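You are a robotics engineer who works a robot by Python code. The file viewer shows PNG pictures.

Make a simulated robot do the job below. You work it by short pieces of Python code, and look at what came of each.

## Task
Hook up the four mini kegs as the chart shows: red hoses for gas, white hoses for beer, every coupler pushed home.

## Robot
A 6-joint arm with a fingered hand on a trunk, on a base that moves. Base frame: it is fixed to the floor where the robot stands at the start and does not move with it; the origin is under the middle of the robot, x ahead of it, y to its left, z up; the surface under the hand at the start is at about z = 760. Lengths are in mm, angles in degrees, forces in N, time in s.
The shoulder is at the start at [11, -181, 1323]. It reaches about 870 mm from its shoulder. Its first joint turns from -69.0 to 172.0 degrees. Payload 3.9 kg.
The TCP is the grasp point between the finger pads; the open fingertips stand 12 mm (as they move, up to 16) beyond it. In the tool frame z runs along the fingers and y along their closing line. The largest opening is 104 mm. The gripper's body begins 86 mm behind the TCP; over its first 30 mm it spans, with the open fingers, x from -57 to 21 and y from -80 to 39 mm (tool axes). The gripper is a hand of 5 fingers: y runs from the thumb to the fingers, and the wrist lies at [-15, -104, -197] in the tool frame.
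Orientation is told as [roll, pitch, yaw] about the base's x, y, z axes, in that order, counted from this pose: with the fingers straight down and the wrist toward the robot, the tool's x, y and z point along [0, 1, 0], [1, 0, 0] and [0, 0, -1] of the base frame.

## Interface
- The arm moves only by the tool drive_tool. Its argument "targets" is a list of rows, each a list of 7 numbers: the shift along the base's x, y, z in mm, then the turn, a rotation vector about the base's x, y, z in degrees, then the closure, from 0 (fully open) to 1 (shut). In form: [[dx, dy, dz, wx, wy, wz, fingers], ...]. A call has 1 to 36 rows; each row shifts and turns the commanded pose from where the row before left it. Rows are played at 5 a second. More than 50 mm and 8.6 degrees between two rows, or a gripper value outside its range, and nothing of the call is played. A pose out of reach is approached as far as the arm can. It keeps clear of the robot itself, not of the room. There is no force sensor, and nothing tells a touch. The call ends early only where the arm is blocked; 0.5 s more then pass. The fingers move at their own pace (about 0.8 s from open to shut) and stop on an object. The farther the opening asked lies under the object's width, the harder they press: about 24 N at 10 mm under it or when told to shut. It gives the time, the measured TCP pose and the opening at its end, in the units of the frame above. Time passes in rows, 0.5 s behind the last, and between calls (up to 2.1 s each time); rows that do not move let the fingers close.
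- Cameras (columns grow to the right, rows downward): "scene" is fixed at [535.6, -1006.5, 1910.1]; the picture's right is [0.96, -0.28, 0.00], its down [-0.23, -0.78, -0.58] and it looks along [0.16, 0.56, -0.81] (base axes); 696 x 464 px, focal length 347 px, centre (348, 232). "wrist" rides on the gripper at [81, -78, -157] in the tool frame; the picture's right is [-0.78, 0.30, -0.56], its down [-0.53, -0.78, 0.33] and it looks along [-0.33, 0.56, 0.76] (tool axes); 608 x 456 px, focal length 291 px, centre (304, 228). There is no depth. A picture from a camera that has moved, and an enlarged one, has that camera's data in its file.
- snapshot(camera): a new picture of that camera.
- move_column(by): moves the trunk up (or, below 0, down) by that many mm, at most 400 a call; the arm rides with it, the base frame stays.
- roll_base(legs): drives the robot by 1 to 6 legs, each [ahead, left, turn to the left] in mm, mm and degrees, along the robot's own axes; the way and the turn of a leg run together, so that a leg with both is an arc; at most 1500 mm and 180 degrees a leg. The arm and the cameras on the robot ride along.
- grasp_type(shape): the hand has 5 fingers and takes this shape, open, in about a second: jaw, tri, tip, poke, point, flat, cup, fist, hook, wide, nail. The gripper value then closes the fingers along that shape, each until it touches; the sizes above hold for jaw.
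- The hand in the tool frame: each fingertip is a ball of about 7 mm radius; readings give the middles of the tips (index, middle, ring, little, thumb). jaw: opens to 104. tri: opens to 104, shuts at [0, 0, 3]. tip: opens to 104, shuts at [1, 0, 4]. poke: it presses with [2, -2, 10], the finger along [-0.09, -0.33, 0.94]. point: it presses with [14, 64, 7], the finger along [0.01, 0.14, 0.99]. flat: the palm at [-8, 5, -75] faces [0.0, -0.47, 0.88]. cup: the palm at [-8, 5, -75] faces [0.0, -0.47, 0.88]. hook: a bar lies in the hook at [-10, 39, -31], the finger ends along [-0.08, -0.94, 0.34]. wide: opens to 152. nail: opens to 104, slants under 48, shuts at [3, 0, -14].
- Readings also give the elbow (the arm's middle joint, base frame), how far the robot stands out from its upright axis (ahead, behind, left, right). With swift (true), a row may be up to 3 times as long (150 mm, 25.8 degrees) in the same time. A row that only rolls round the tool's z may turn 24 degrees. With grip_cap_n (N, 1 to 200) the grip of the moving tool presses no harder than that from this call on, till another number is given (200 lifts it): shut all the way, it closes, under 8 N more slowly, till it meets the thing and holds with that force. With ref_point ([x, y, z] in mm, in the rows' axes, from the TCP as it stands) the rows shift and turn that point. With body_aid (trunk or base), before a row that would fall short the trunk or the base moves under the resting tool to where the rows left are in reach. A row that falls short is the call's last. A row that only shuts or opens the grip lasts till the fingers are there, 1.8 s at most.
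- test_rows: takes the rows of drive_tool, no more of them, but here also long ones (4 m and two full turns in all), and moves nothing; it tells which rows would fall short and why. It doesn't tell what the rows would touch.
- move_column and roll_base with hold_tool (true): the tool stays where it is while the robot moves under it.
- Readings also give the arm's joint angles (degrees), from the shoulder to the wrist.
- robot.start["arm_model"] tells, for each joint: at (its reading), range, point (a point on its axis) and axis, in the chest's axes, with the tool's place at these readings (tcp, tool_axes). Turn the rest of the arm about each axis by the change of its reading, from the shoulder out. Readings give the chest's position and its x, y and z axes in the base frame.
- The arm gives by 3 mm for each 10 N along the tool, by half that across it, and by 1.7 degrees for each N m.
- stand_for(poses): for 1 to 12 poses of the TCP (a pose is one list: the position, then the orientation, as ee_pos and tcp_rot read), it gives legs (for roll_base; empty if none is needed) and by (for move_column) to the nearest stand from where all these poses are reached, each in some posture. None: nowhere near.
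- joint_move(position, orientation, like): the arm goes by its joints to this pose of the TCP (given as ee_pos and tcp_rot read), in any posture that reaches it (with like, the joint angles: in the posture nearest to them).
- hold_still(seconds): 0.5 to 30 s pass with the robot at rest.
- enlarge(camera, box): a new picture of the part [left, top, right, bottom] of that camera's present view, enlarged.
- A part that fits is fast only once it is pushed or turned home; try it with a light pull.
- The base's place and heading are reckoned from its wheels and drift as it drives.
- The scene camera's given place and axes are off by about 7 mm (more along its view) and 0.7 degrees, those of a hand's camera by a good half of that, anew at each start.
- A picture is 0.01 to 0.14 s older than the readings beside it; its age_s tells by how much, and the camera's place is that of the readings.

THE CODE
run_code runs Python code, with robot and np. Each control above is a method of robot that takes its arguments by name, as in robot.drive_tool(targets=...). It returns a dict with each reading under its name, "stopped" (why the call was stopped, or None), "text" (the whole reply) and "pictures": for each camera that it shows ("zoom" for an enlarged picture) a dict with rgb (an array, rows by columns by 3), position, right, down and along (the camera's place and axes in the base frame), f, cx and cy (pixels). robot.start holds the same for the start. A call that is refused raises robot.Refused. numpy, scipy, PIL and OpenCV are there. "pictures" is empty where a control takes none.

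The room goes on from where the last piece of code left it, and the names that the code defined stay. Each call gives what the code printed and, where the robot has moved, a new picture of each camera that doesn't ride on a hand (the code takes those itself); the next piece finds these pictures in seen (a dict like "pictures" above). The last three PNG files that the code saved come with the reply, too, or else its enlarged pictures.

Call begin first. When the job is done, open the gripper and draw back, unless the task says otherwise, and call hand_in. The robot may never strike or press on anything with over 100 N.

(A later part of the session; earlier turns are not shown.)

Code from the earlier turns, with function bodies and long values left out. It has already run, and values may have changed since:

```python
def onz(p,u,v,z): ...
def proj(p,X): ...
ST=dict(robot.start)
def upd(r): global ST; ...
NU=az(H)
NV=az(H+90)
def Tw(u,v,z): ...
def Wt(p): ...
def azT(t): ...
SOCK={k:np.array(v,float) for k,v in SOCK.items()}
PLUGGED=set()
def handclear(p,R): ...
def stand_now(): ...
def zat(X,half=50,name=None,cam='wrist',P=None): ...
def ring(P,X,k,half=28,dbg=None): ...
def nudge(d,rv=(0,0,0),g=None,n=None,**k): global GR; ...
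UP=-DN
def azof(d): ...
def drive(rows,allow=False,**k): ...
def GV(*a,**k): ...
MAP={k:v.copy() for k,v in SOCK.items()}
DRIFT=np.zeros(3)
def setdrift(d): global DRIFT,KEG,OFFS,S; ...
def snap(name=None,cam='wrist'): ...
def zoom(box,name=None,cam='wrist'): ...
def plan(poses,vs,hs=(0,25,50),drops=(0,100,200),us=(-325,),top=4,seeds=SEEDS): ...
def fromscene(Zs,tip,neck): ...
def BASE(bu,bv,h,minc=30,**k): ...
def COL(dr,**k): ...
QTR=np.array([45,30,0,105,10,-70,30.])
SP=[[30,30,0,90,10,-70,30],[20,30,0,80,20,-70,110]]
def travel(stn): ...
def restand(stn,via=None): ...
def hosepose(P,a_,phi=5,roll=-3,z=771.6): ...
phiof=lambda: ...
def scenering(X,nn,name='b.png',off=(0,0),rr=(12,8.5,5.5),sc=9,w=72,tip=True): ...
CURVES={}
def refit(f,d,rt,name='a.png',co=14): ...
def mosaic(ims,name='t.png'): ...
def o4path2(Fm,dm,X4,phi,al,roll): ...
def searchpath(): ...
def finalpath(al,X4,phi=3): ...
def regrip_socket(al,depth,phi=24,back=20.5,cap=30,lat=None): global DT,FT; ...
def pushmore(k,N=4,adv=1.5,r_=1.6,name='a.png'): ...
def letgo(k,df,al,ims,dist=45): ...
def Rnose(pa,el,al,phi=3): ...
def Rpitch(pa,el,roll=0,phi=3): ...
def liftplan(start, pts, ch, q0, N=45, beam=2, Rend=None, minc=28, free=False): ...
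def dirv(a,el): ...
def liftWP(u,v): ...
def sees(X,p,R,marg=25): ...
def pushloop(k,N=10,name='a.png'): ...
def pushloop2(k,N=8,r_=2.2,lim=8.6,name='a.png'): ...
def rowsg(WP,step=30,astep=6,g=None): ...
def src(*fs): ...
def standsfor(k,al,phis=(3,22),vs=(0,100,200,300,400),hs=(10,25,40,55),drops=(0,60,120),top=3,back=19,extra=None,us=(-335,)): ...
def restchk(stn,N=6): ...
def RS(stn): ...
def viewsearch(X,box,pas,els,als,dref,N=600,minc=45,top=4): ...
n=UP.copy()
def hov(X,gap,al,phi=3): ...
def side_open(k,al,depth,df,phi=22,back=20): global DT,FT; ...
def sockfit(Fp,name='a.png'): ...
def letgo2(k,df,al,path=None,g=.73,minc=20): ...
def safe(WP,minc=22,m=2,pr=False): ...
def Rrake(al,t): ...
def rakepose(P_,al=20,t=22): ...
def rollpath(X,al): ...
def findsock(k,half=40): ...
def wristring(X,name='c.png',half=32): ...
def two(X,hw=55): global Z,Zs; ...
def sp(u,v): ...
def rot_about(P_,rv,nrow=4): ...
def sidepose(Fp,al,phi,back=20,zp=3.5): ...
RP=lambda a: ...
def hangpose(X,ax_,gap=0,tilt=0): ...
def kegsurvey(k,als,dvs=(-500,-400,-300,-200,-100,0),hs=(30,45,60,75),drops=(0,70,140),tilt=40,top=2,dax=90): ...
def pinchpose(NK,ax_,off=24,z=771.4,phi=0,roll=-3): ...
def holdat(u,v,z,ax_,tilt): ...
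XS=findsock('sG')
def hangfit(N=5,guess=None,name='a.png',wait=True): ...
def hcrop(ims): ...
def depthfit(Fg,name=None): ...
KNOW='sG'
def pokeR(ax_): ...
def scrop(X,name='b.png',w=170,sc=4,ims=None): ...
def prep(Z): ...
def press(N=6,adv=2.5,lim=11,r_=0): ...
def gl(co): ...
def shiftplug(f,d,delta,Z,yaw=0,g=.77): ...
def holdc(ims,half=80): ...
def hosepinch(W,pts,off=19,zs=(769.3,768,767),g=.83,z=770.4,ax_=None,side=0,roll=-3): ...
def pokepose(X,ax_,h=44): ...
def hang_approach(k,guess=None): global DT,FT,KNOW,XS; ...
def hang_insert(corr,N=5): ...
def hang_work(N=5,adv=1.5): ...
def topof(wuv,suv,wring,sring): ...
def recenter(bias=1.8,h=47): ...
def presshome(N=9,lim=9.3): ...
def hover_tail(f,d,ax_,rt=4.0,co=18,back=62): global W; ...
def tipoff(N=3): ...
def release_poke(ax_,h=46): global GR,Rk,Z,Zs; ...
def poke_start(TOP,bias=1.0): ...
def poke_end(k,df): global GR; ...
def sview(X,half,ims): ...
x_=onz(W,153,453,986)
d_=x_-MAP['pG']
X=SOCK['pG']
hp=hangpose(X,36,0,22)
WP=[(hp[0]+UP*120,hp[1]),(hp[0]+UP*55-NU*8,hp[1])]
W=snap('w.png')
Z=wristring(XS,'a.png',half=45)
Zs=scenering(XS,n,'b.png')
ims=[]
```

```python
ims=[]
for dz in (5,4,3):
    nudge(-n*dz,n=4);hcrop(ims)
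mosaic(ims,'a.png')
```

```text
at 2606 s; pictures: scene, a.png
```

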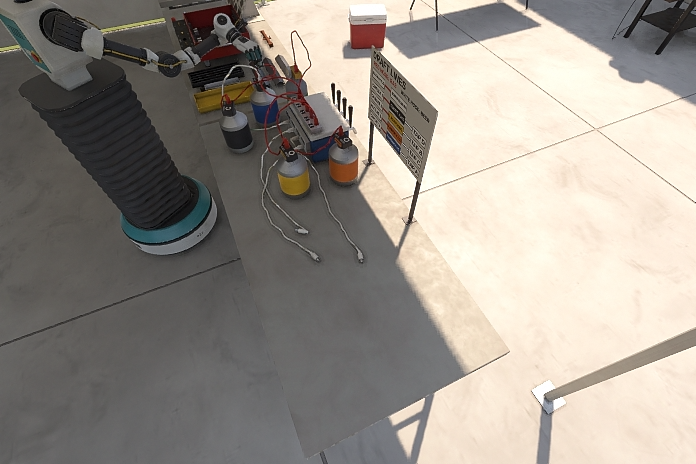

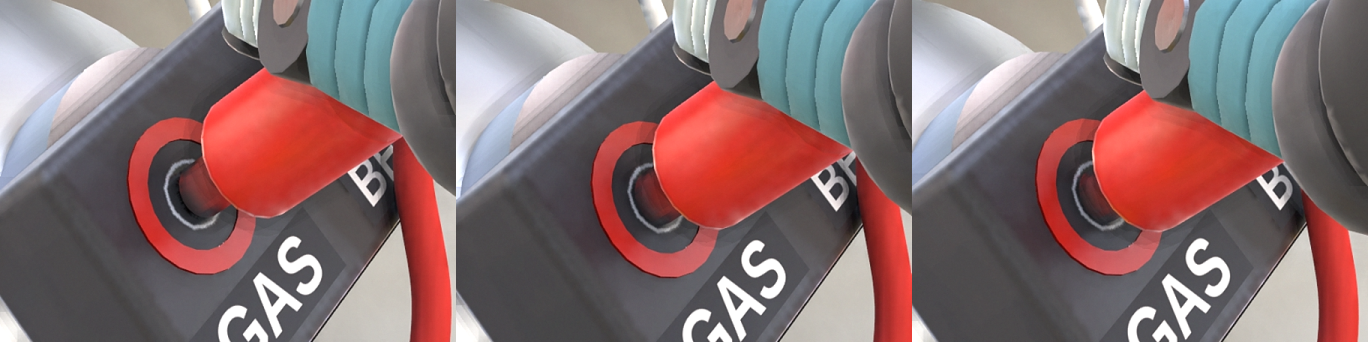

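```python
hang_work(5,1.4)
```

```text
[[11.9, 2.7, 4.2], [-11.8, 5.0, 4.7]] [-0.8, -11.5, 4.2]
at 2616 s; pictures: scene, a.png, b.png
```

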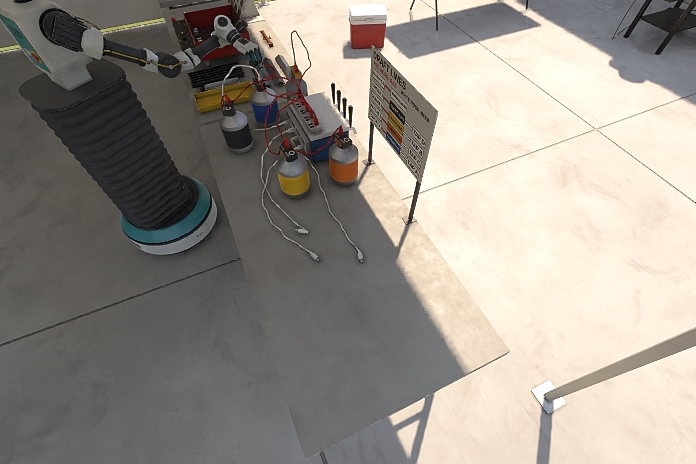

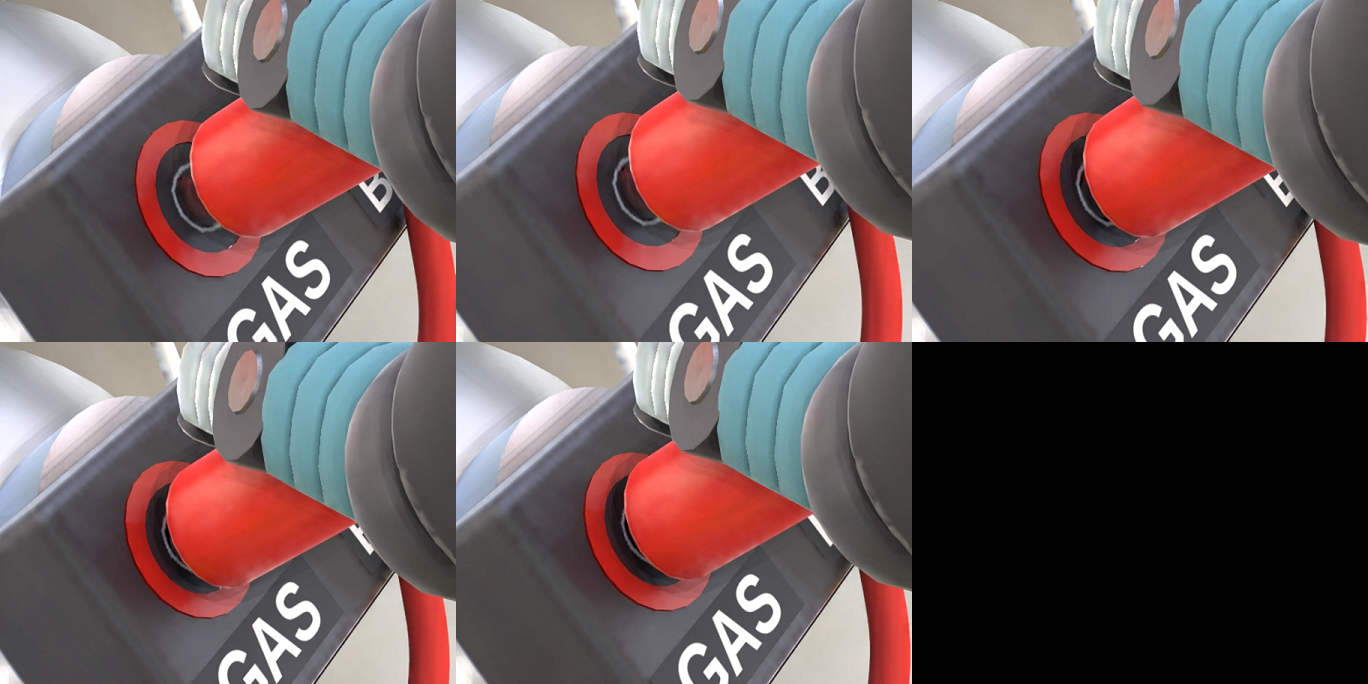

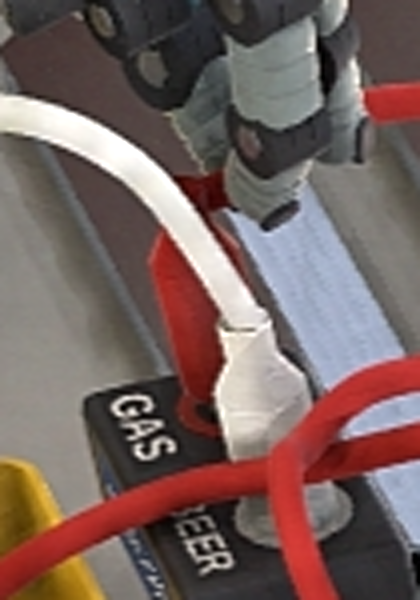

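```python
hang_work(2,1.2)
release_poke(44)
```

```text
[[11.9, 2.7, 4.2], [-11.8, 5.0, 4.7]] [-0.8, -11.5, 4.2]
path: arm (154, 'kegs', 9) hand (7, 'hw1', 16) score 23
wrist [220.9 319.7] [368.2 183.3] scene [357.2 262.5] [344.6 207.4] [2.0, 0.8, 2.4]
at 2629 s; pictures: scene, b.png, w.png, s.png
```

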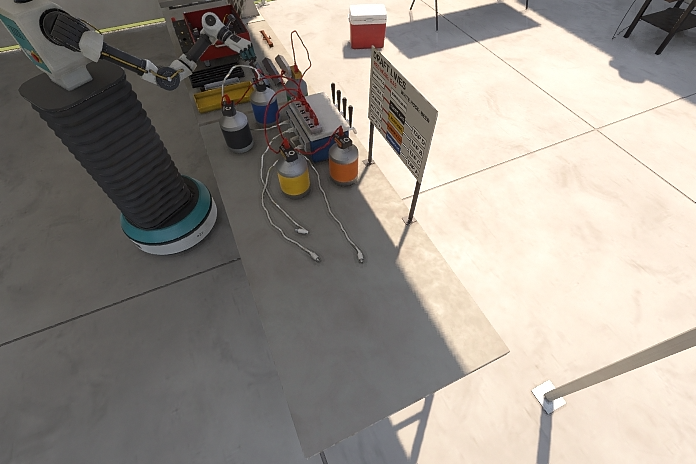

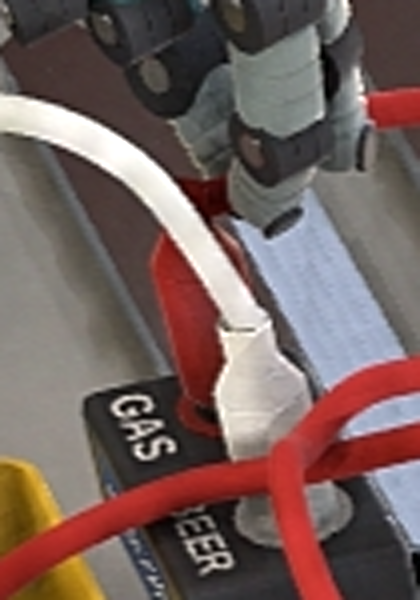

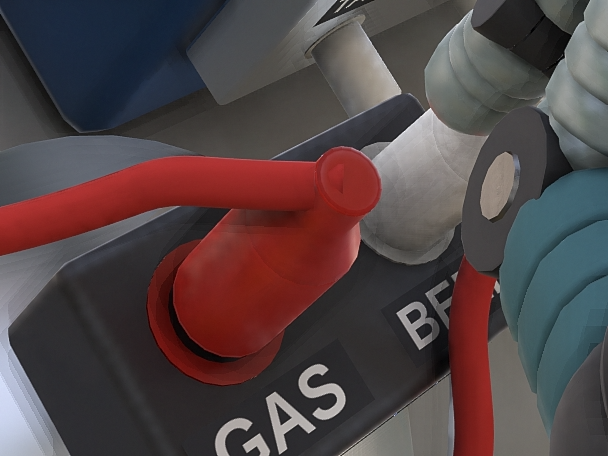

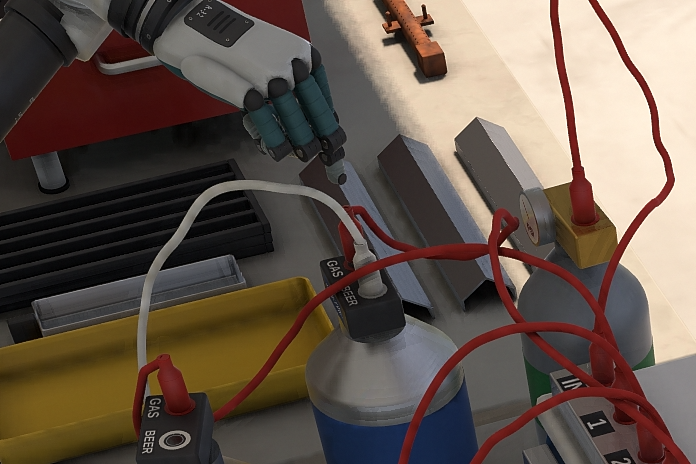

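```python
for h in (42,44,46,48):
    T_=onz(Z,349,181,XS[2]+h);print(h,(Wt(T_)-Wt(XS)).round(1),proj(Zs,T_).round(1))
o_=ring(Z,XS,KNOW);print(o_['uv'] if o_ else None, (Wt(onz(Z,*o_['uv'],XS[2]))-Wt(XS)).round(1) if o_ else None)
print((Wt(onz(Z,216,311,XS[2]))-Wt(XS)).round(1))
Zs2=zat(XS+n*28,25,'s.png',cam='scene');print(proj(Zs2,XS),proj(Zs2,XS+n*44))
```

```text
42 [ 2.2 -0.6 42. ] [348.7 212. ]
44 [ 1.8  1.  44. ] [347.  208.7]
46 [ 1.3  2.7 46. ] [345.3 205.4]
48 [ 0.9  4.3 48. ] [343.7 202. ]
[217.1 310.5] [ 1.5 -0.1  0. ]
[1.5 0.1 0. ]
[369.1 308.3] [341.6 188.6]
at 2629 s; pictures: s.png
```

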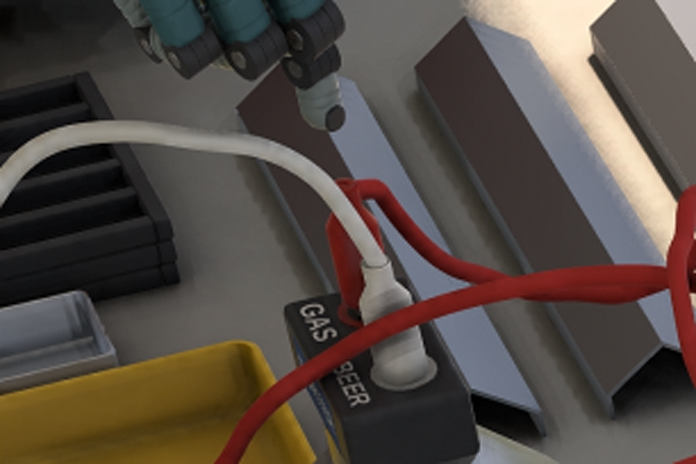

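```python
TOP=onz(Z,349,181,XS[2]+43)
XS=XS+(onz(Z,217,310.5,XS[2])-XS)
poke_start(TOP,bias=.5)
Z=zat(XS+n*28,60,'w.png')
```

```text
start top 45.9 deficit -0.5 side [0.6 0.4 0. ] lat [1.  0.3 0. ] tip [2.  0.8 2.4]
  touch top 43.1 deficit 2.3 side [1.2 0.2 0. ] lat [1.7 0.  0. ] tip [2.  0.8 2.4]
at 2637 s; pictures: scene, c.png, w.png
```

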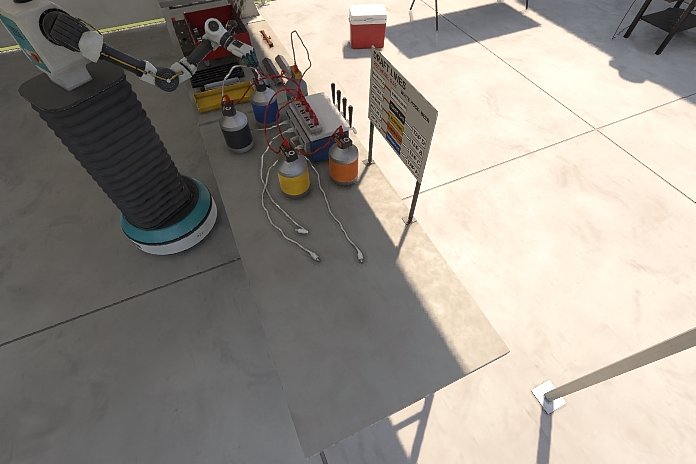

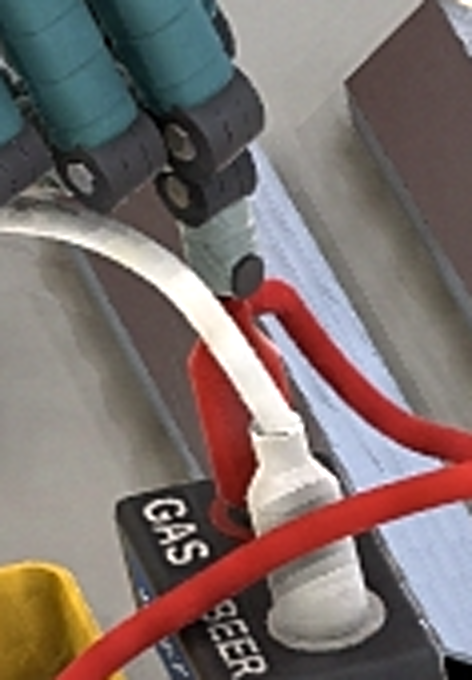

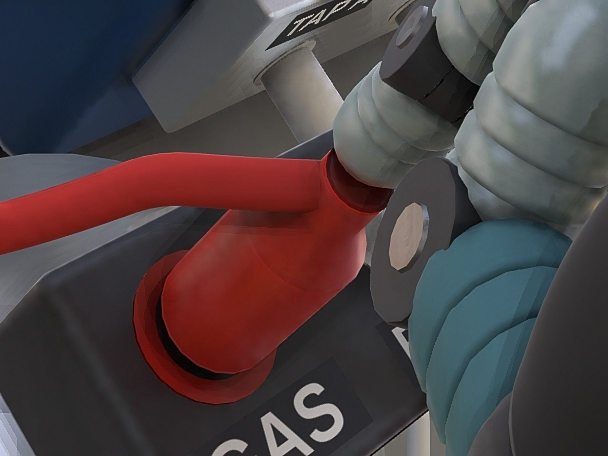

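```python
h,df=presshome()
```

```text
now top 43.1 deficit 2.3 side [1.2 0.2 0. ] lat [1.7 0.  0. ] tip [2.  0.8 2.4]
   top 43.7 deficit 4.8 side [-0.4  0.3  0. ] lat [0.  0.2 0. ] tip [2.  0.8 2.4]
   top 40.2 deficit 4.6 side [ 1.4 -0.7  0. ] lat [1.4 0.2 0. ] tip [ 2.4 -0.6  3.3]
   top 40.0 deficit 5.9 side [ 1.7 -0.2  0. ] lat [0.8 0.6 0. ] tip [ 1.9 -0.9  2.5]
   top 36.8 deficit 5.5 side [0.9 0.9 0. ] lat [2.8 0.3 0. ] tip [2.4 1.6 4.4]
   top 37.1 deficit 7.4 side [ 0.3 -0.6  0. ] lat [-1.3 -0.3  0. ] tip [ 1.9 -0.4  3.2]
   top 36.4 deficit 8.7 side [ 0.9 -0.3  0. ] lat [-0.7 -0.   0. ] tip [ 1.9 -0.4  3.2]
at 2649 s; pictures: scene, a.png, b.png
```

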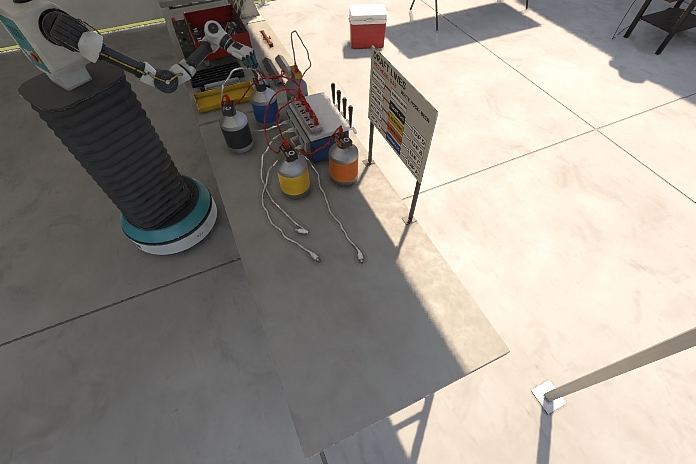

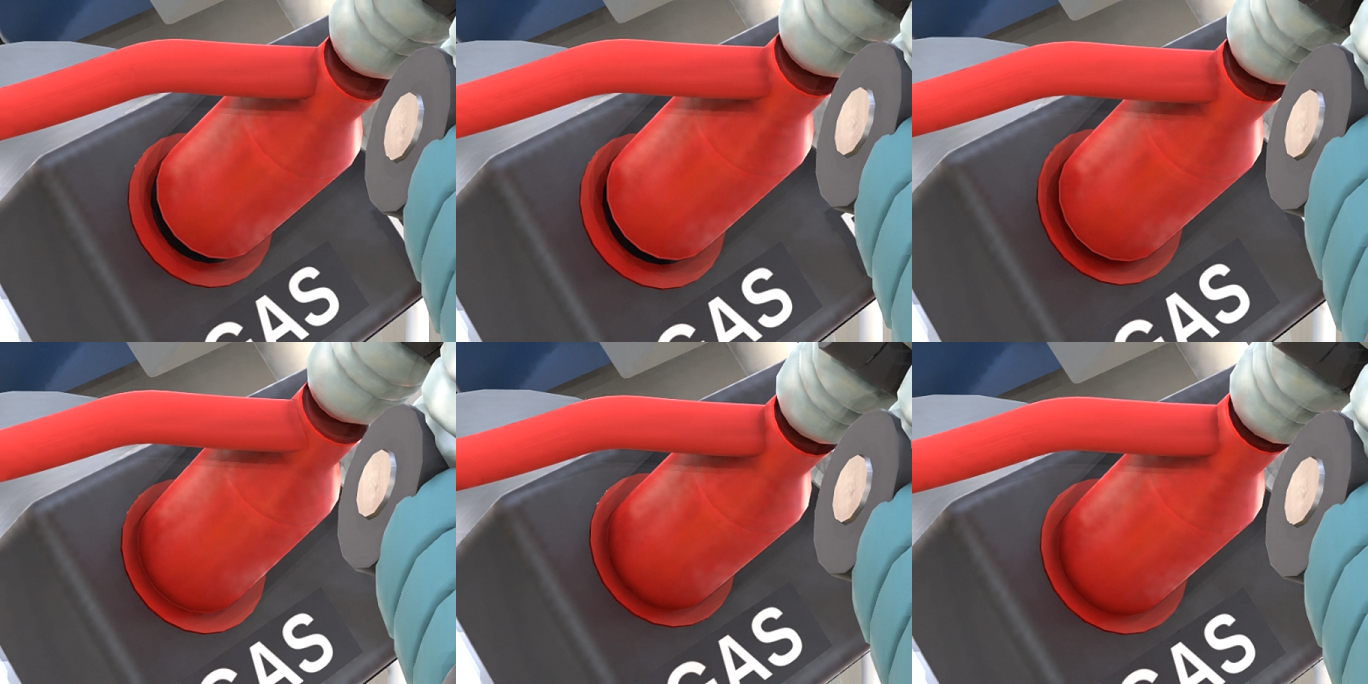

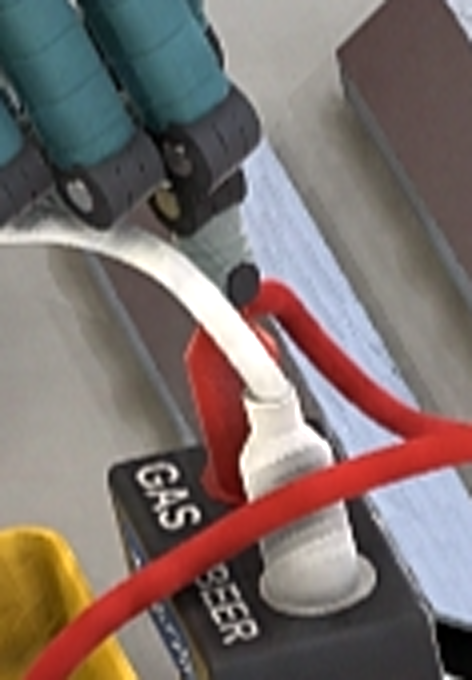

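```python
poke_end('pG',df)
print(PLUGGED)
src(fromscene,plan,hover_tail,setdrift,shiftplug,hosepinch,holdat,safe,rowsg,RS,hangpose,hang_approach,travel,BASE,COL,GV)
```

```text
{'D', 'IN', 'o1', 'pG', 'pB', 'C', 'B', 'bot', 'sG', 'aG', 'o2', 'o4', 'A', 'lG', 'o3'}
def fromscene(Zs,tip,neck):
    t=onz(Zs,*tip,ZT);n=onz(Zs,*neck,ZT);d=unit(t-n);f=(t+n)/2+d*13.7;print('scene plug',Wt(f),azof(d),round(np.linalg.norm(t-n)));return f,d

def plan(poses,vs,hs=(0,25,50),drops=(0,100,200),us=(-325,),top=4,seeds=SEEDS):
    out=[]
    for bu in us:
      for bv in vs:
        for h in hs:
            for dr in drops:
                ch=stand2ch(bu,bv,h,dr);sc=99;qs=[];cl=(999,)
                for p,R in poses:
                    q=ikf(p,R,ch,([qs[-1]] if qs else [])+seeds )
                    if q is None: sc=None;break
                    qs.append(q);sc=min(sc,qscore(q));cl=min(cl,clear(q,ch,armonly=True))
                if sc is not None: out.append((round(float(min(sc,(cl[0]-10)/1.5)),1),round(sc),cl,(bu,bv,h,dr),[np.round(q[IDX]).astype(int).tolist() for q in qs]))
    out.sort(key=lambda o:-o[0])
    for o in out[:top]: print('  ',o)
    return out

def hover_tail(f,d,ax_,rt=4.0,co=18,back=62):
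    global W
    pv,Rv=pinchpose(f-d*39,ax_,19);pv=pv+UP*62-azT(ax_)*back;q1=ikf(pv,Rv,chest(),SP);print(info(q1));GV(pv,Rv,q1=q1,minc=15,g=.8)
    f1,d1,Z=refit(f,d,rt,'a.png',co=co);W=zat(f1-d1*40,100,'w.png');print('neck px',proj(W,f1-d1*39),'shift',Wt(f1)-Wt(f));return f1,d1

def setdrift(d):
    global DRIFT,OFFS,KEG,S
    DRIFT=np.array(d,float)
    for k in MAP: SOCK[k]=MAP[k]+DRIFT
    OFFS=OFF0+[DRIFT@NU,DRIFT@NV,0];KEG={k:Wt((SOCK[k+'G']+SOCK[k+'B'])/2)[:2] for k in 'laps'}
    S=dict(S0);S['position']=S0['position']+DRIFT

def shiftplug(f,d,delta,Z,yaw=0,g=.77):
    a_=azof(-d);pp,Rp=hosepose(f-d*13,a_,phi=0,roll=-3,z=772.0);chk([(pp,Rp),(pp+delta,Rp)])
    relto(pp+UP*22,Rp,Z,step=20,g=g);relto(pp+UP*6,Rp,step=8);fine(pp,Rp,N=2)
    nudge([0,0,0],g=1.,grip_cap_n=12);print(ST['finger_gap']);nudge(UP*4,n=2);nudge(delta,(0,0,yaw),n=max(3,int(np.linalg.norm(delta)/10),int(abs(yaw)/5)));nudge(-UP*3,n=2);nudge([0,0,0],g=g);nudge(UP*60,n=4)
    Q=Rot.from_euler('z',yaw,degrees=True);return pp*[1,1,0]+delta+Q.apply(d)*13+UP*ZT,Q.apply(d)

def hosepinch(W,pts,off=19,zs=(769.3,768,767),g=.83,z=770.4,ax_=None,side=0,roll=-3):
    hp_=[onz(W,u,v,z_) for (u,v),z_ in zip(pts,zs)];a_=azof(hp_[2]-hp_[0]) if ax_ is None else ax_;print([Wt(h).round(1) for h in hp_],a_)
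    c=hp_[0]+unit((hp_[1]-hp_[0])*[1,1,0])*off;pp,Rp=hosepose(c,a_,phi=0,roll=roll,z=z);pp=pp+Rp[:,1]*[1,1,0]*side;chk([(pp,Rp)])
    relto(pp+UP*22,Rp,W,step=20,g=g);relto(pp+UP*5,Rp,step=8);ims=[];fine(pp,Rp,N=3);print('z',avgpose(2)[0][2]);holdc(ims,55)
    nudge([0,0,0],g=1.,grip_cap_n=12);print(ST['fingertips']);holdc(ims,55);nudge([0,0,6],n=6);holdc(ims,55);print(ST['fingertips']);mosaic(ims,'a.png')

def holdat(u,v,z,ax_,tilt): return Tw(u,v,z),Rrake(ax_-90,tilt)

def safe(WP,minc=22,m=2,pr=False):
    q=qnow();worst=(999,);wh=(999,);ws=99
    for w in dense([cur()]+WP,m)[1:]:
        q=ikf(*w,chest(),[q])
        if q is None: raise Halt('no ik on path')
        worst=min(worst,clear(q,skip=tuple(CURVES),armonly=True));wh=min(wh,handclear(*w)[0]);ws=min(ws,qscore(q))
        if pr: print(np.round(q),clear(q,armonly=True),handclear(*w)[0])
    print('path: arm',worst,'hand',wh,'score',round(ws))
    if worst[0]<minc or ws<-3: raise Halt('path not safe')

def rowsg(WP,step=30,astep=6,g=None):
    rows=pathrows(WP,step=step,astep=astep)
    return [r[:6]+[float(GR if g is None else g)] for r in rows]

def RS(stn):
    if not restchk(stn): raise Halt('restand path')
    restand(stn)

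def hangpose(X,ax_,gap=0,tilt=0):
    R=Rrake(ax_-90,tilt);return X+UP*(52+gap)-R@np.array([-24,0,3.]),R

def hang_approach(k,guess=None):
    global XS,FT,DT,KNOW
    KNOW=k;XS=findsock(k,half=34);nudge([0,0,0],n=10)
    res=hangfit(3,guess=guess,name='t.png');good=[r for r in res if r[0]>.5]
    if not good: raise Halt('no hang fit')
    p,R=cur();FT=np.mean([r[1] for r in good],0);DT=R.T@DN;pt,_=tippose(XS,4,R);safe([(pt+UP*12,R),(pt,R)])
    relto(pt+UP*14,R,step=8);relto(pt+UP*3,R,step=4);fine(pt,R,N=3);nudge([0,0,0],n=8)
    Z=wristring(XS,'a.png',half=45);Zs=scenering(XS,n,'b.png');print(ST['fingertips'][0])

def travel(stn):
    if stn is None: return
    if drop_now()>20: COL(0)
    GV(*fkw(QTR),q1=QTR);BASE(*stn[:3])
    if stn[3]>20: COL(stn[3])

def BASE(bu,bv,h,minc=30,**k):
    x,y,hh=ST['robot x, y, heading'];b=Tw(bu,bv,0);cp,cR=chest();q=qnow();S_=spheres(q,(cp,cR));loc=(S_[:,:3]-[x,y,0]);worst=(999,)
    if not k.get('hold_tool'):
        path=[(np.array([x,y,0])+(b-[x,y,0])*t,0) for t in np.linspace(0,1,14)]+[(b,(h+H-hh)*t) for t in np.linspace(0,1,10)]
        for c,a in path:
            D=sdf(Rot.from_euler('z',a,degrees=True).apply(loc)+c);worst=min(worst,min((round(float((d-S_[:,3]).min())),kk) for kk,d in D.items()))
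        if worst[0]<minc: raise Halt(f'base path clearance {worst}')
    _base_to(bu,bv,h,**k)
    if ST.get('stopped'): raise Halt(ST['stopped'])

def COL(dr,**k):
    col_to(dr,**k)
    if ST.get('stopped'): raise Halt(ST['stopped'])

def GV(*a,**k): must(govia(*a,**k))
at 2654 s; pictures: scene, b.png
```

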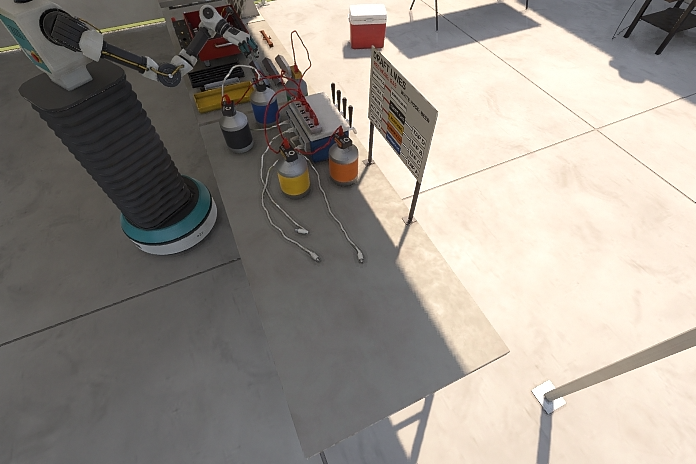

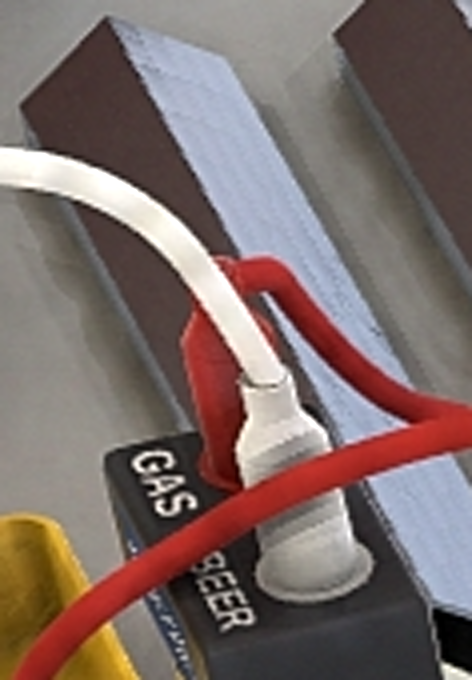

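```python
Zs=snap('scene',[225,110,395,280],'s.png') if False else None
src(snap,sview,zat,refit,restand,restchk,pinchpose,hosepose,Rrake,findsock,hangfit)
```

```text
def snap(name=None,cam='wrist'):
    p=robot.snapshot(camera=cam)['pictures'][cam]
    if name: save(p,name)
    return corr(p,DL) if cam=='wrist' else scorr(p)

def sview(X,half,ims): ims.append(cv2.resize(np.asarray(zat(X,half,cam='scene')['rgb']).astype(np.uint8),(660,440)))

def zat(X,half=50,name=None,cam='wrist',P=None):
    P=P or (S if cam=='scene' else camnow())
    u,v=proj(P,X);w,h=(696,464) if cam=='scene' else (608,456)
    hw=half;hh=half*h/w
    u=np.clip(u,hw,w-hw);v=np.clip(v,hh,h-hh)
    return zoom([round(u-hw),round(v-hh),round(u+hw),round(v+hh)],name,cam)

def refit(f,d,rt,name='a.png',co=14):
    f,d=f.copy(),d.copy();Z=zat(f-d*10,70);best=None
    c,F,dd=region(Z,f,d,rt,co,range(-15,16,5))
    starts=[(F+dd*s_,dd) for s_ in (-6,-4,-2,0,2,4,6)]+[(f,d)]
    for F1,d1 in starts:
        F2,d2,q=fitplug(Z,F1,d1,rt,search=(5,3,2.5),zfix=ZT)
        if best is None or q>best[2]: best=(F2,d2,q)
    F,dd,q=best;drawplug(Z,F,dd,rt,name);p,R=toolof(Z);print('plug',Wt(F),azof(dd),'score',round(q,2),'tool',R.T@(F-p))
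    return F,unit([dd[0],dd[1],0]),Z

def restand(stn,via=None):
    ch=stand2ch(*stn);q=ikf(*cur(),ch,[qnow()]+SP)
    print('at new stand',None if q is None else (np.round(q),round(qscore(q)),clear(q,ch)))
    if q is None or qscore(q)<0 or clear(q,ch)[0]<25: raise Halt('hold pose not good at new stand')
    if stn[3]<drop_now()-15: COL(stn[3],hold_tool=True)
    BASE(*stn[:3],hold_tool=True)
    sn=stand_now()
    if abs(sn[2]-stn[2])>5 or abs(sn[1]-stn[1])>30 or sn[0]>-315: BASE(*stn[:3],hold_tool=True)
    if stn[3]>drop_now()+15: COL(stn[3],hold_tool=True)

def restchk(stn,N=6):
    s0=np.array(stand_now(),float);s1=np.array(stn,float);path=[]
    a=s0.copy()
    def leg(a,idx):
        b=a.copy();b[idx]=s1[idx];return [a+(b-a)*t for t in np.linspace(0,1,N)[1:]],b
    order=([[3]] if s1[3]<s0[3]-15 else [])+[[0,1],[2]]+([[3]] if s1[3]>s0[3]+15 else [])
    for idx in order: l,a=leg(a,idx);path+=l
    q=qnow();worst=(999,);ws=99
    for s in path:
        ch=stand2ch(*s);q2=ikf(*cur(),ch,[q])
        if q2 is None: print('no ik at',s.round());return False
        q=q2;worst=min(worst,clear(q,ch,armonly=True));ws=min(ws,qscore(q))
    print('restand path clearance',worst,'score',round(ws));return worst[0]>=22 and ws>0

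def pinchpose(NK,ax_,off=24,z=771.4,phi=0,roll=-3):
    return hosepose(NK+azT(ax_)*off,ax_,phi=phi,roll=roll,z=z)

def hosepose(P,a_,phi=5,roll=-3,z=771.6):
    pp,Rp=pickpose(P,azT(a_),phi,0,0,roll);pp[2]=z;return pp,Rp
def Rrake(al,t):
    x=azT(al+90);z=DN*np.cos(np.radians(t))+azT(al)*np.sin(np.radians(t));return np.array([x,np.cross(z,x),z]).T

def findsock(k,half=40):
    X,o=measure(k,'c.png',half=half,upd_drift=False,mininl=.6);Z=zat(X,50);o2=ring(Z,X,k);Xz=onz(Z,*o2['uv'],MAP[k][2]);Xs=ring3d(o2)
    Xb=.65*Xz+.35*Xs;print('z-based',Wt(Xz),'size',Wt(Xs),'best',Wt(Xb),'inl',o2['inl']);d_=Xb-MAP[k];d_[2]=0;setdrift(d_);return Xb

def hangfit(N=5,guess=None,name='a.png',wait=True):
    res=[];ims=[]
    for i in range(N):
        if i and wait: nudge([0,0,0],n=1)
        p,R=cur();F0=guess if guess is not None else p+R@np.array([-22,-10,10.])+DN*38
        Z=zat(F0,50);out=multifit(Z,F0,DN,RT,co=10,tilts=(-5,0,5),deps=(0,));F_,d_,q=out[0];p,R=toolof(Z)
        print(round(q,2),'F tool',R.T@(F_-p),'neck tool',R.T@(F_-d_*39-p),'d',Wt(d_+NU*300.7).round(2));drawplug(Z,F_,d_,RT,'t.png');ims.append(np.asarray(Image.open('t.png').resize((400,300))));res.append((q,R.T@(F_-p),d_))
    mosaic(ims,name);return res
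at 2654 s; pictures: none, as the robot has not moved
```

```python
Zs=zoom([215,110,405,280],'s.png','scene')
Zs2=zoom([255,205,345,270],'b.png','scene')
Zs3=zoom([235,110,345,190],'c.png','scene')
```

```text
at 2654 s; pictures: s.png, b.png, c.png
```

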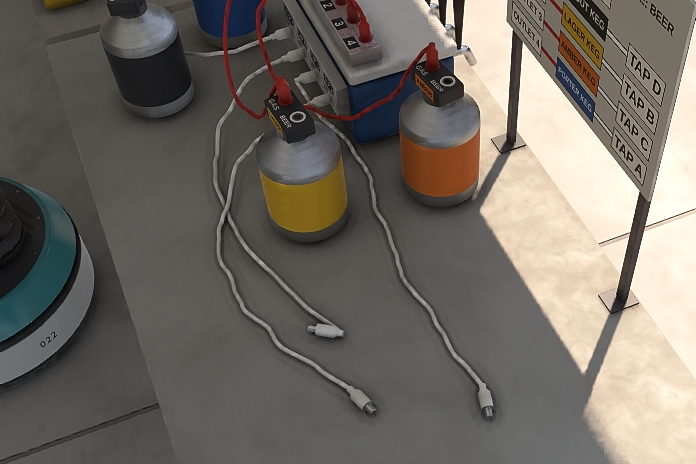

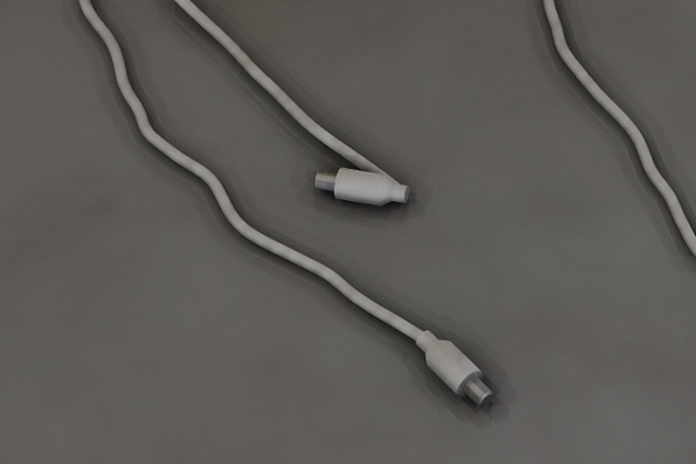

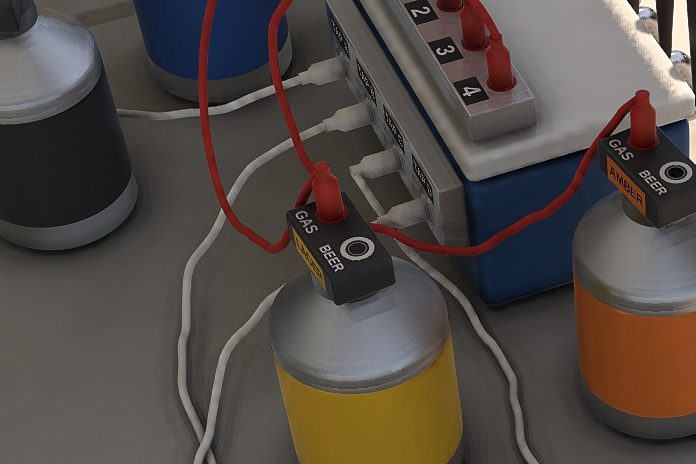

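```python
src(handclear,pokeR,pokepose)
print({k:[Wt(np.array(p)).round().tolist() if False else np.round(p).tolist() for p in v] for k,v in CURVES.items()} )
for k in ('sB','lB','aB'):
    X=SOCK[k];print(k,Wt(X))
    for ax_ in (-20,0,20,45,70,90,110,135,160,180,200):
        print('  ',ax_,[handclear(*hangpose(X,ax_,-16,t))[0] for t in (0,15,30)])
```

```text
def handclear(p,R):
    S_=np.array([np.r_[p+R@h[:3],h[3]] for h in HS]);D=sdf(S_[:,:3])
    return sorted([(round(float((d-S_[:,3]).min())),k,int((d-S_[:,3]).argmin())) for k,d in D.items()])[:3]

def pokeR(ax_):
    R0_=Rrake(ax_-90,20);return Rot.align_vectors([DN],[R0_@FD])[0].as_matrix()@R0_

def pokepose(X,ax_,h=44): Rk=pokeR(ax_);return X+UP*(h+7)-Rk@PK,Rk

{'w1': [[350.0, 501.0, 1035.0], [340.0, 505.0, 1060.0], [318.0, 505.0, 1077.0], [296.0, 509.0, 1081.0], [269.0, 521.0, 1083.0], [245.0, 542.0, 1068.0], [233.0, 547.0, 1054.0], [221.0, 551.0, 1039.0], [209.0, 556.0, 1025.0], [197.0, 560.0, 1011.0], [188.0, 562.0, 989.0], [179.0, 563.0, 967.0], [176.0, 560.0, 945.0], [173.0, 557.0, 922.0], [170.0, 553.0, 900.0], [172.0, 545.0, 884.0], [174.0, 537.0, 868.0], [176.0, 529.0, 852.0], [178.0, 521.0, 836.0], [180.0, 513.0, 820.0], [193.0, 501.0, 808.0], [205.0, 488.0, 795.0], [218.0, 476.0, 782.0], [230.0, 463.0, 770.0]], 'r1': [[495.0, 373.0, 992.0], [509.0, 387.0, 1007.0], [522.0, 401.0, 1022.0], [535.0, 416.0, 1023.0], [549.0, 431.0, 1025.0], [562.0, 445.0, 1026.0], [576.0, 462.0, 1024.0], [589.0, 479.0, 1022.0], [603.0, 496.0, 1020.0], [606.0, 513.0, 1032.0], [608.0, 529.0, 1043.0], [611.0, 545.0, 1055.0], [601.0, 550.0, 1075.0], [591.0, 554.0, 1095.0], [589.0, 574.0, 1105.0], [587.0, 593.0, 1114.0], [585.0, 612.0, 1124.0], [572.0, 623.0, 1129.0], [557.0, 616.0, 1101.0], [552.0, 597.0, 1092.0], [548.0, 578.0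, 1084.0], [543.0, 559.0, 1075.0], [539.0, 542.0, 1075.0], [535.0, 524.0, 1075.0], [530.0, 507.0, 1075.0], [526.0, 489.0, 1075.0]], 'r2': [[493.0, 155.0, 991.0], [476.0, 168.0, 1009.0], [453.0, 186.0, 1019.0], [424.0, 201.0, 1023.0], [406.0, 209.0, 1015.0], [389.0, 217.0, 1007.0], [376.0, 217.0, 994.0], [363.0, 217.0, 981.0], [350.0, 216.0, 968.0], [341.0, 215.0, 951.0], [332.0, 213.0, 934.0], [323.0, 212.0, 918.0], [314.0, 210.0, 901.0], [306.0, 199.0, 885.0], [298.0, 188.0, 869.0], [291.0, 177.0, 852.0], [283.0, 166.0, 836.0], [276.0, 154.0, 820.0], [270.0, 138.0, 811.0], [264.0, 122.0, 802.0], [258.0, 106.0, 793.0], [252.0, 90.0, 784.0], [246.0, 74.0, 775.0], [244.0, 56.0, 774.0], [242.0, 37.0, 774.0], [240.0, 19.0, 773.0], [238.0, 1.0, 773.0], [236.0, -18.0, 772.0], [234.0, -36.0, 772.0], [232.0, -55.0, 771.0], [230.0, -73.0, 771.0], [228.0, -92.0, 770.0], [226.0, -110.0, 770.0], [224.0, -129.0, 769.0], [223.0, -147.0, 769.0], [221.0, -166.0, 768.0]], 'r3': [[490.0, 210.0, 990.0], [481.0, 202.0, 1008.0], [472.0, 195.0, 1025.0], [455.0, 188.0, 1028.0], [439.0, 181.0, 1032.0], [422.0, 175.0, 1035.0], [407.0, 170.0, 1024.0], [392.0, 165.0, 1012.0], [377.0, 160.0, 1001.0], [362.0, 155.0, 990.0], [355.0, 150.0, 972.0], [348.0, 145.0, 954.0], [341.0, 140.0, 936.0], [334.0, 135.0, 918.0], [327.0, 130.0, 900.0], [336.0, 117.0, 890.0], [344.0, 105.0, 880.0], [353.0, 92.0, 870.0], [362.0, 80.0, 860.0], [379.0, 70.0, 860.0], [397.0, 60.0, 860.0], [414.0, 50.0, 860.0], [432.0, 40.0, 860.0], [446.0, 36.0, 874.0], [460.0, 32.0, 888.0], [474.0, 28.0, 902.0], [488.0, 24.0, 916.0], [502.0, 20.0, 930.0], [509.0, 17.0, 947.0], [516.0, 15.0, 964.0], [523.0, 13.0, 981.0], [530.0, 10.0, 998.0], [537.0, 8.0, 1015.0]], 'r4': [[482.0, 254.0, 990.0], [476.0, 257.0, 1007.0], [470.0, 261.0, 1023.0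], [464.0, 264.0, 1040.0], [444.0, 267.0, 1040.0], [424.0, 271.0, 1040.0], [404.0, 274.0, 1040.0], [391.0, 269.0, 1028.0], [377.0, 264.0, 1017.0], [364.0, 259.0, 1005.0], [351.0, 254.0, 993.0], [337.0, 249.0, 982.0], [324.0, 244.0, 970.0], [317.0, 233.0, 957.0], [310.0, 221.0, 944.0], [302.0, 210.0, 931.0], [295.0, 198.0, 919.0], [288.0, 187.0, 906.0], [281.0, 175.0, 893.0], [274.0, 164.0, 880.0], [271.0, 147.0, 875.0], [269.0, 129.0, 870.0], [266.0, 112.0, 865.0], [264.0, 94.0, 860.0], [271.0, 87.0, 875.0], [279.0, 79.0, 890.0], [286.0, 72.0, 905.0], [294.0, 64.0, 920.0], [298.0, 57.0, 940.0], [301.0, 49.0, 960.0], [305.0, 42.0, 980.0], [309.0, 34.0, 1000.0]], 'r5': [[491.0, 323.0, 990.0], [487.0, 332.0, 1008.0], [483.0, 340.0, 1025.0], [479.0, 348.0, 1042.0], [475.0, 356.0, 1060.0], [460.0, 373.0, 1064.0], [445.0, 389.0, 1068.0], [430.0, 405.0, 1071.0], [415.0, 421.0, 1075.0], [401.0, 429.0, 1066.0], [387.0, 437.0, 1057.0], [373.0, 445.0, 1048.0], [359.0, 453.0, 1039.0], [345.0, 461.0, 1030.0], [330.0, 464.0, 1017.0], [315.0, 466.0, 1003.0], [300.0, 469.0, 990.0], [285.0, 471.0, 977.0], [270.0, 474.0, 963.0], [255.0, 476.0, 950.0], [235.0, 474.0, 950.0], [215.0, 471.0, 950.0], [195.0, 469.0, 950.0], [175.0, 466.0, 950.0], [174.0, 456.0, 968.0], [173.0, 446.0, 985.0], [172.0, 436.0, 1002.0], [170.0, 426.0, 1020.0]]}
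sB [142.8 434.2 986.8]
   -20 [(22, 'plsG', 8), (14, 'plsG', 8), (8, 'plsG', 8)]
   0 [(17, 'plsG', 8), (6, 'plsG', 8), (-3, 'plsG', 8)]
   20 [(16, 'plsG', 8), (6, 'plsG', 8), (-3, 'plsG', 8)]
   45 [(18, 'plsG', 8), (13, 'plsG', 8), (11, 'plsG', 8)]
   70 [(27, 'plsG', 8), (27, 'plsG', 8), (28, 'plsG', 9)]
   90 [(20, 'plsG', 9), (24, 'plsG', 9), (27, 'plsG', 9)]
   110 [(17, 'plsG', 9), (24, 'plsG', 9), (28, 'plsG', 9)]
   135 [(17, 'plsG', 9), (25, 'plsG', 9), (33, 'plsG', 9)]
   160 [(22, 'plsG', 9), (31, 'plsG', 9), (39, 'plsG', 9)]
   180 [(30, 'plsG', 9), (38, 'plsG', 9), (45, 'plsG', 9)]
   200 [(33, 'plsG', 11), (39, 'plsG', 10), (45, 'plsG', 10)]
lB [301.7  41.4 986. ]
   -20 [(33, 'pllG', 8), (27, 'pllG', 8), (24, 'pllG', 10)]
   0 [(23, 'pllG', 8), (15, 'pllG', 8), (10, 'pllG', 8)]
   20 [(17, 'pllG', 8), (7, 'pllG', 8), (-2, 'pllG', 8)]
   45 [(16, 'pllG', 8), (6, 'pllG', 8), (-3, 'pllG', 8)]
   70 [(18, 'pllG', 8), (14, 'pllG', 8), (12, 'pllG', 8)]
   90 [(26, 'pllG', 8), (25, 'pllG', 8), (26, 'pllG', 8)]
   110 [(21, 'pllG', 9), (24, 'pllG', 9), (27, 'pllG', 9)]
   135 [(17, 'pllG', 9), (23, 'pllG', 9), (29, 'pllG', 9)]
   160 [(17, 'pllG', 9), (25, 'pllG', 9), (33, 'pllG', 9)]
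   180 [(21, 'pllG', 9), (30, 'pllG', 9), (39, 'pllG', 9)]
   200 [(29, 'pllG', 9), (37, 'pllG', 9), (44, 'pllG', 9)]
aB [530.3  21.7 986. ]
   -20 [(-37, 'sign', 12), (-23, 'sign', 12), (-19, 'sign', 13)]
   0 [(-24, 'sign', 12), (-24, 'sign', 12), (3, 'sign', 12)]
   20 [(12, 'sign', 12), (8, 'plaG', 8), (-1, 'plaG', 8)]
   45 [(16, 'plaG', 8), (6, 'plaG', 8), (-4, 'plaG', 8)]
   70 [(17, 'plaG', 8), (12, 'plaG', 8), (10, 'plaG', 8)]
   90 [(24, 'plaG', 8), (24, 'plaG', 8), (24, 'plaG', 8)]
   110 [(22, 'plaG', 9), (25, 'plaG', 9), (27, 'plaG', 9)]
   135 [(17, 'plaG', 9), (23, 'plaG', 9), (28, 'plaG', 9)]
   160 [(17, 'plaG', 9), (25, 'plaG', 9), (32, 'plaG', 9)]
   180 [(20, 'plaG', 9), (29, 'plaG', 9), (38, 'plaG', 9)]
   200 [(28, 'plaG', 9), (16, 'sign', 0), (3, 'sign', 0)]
at 2654 s; pictures: none, as the robot has not moved
```

```python
f,d=fromscene(Zs2,(489,401),(426,336))
hp=[onz(Zs2,*uv,766) for uv in ((426,336),(395,320),(360,297),(320,270))];print([Wt(h).round() for h in hp],azof(hp[2]-hp[0]))
X=SOCK['sB']
for ax_ in (110,135,155):
    print('sB ax',ax_)
    P_=[hangpose(X+UP*60,ax_,0,25),hangpose(X,ax_,-16,25),pokepose(X,ax_,37)]
    o=plan(P_,vs=(-50,50,150,250,350),hs=(40,60,80),drops=(20,120),us=(-620,-500,-380),top=3,seeds=SP)
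```

```text
scene plug [ 248.3 -325.8  769.3] -73.0 55
[array([ 237., -284.,  766.]), array([ 225., -267.,  766.]), array([ 213., -245.,  766.]), array([ 198., -219.,  766.])] 121.7
sB ax 110
   (43.1, 43, (176, 'kegs', 15), (-620, 250, 60, 20), [[24, 41, 95, 1, -69, 41], [18, 37, 89, -4, -59, 46], [16, 46, 91, 11, -61, 48]])
   (42.2, 42, (172, 'kegs', 15), (-620, 50, 80, 20), [[32, 44, 74, -7, -67, 50], [27, 40, 68, -12, -58, 57], [23, 48, 73, 3, -61, 58]])
   (33.5, 33, (175, 'kegs', 15), (-620, 50, 80, 120), [[44, 47, 80, -2, -78, 42], [34, 47, 80, -3, -71, 50], [29, 57, 83, 12, -73, 55]])
sB ax 135
   (41.4, 41, (177, 'kegs', 15), (-500, -50, 80, 20), [[32, 33, 87, 0, -65, 32], [26, 31, 81, -4, -55, 36], [26, 37, 82, 10, -59, 36]])
   (41.3, 41, (185, 'kegs', 16), (-620, 350, 40, 20), [[33, 33, 93, 38, -63, -3], [27, 31, 88, 37, -53, -7], [35, 34, 80, 45, -60, -9]])
   (40.0, 40, (181, 'kegs', 16), (-620, 150, 60, 120), [[47, 39, 91, 25, -73, 12], [37, 38, 90, 23, -63, 14], [42, 42, 84, 34, -68, 12]])
sB ax 155
   (41.7, 42, (187, 'kegs', 16), (-620, 150, 60, 120), [[47, 48, 86, 54, -69, -7], [37, 48, 86, 55, -59, -8], [48, 47, 73, 58, -69, -14]])
   (37.6, 38, (188, 'kegs', 17), (-620, 350, 40, 20), [[38, 40, 83, 67, -67, -28], [33, 38, 78, 68, -60, -35], [46, 36, 63, 66, -70, -39]])
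   (36.9, 37, (189, 'kegs', 16), (-620, 150, 60, 20), [[35, 44, 81, 53, -57, -12], [30, 41, 77, 55, -49, -18], [41, 42, 64, 59, -58, -24]])
at 2654 s; pictures: none, as the robot has not moved
```

```python
D0=DRIFT.copy();Dn=NU*22+NV*32
fN=f-D0+Dn;NK=fN-d*39;print(Wt(fN),Wt(NK))
setdrift(Dn)
ax_=120
pv,Rv=pinchpose(NK,ax_,19);P_=[(pv+UP*62-azT(ax_)*62,Rv),(pv,Rv),(pv+UP*120,Rv)]
o=plan(P_,vs=(-650,-550,-450,-350,-250),hs=(40,56,72),drops=(120,180,240),us=(-620,-500,-380),top=6,seeds=SP)
setdrift(D0);print(stand_now(),np.round(QTR))
```

```text
[ 290.3 -355.1  769.3] [ 278.9 -317.8  769.3]
   (40.1, 40, (137, 'table', 9), (-500, -450, 56, 120), [[25, 46, 70, 34, -58, 14], [27, 35, 65, 22, -54, 15], [30, 42, 80, 27, -71, 19]])
   (38.7, 39, (151, 'table', 9), (-500, -250, 40, 120), [[32, 45, 64, 46, -59, -10], [27, 37, 66, 37, -54, -5], [29, 45, 81, 40, -69, 4]])
   (37.1, 37, (117, 'table', 9), (-500, -250, 40, 180), [[31, 53, 75, 51, -65, -2], [26, 44, 80, 40, -61, 3], [32, 52, 89, 45, -75, 9]])
   (34.6, 35, (101, 'table', 9), (-500, -450, 56, 180), [[25, 55, 81, 40, -64, 20], [26, 42, 79, 26, -63, 21], [33, 49, 88, 33, -78, 23]])
   (33.1, 33, (104, 'table', 9), (-500, -550, 56, 180), [[44, 36, 68, 21, -70, 13], [44, 27, 63, 12, -63, 15], [51, 30, 73, 13, -80, 15]])
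   (32.3, 32, (113, 'table', 9), (-500, -650, 72, 180), [[36, 50, 66, 27, -65, 25], [40, 38, 57, 15, -60, 26], [47, 43, 68, 18, -76, 25]])
(-420, 736, 35.4, 20.0) [ 45.  30.   0. 105.  10. -70.  30.]
at 2654 s; pictures: none, as the robot has not moved
```

```python
nudge(UP*60,n=3)
CURVES.pop('r2',None)
travel((-500,-450,56,120));print(stand_now())
setdrift(Dn)
```

```text
t 2657.8 pos [509.1, 836.6, 1311.2] rot [18.5, -42.4, 13.3] gap 19.5 q [45.2, 29.0, 0.0, 105.5, 9.2, -70.5, 29.7] base [-222.6, 711.5, 43.5] stop None
stand (-481, -496, 57.1, 20.0) None
stand (-481, -496, 57.1, 120.0) None
(-481, -496, 57.1, 120.0)
at 2670 s; pictures: scene
```

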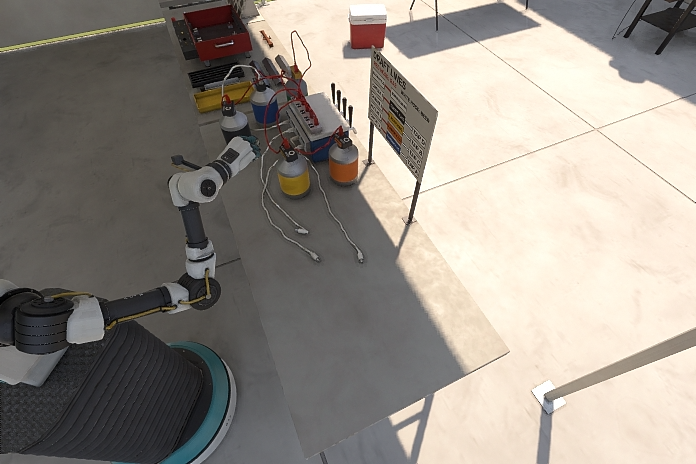

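```python
RT=5.0
f1,d1=hover_tail(fN,d,120,rt=5.0,co=24)
```

```text
q[29, 42, 0, 70, 28, -61, 16] T[300, -355, 834] det -0.85 d[-28, -16, -95] z[5, 3, -100] cl(94, 'table', 8)
t 2672.7 pos [643.5, -268.3, 830.2] rot [0.4, -3.3, 38.2] gap 19.5 q [27.2, 42.0, 0.0, 71.9, 27.5, -60.7, 16.7] base [-108.6, -516.4, 65.3] stop None
plug [ 320.  -351.6  769.2] -67.0 score 0.68 tool [-6.5 17.2 61.7]
neck px [305.4 232.5] shift [29.6  3.6 -0.1]
at 2673 s; pictures: scene, a.png, w.png
```

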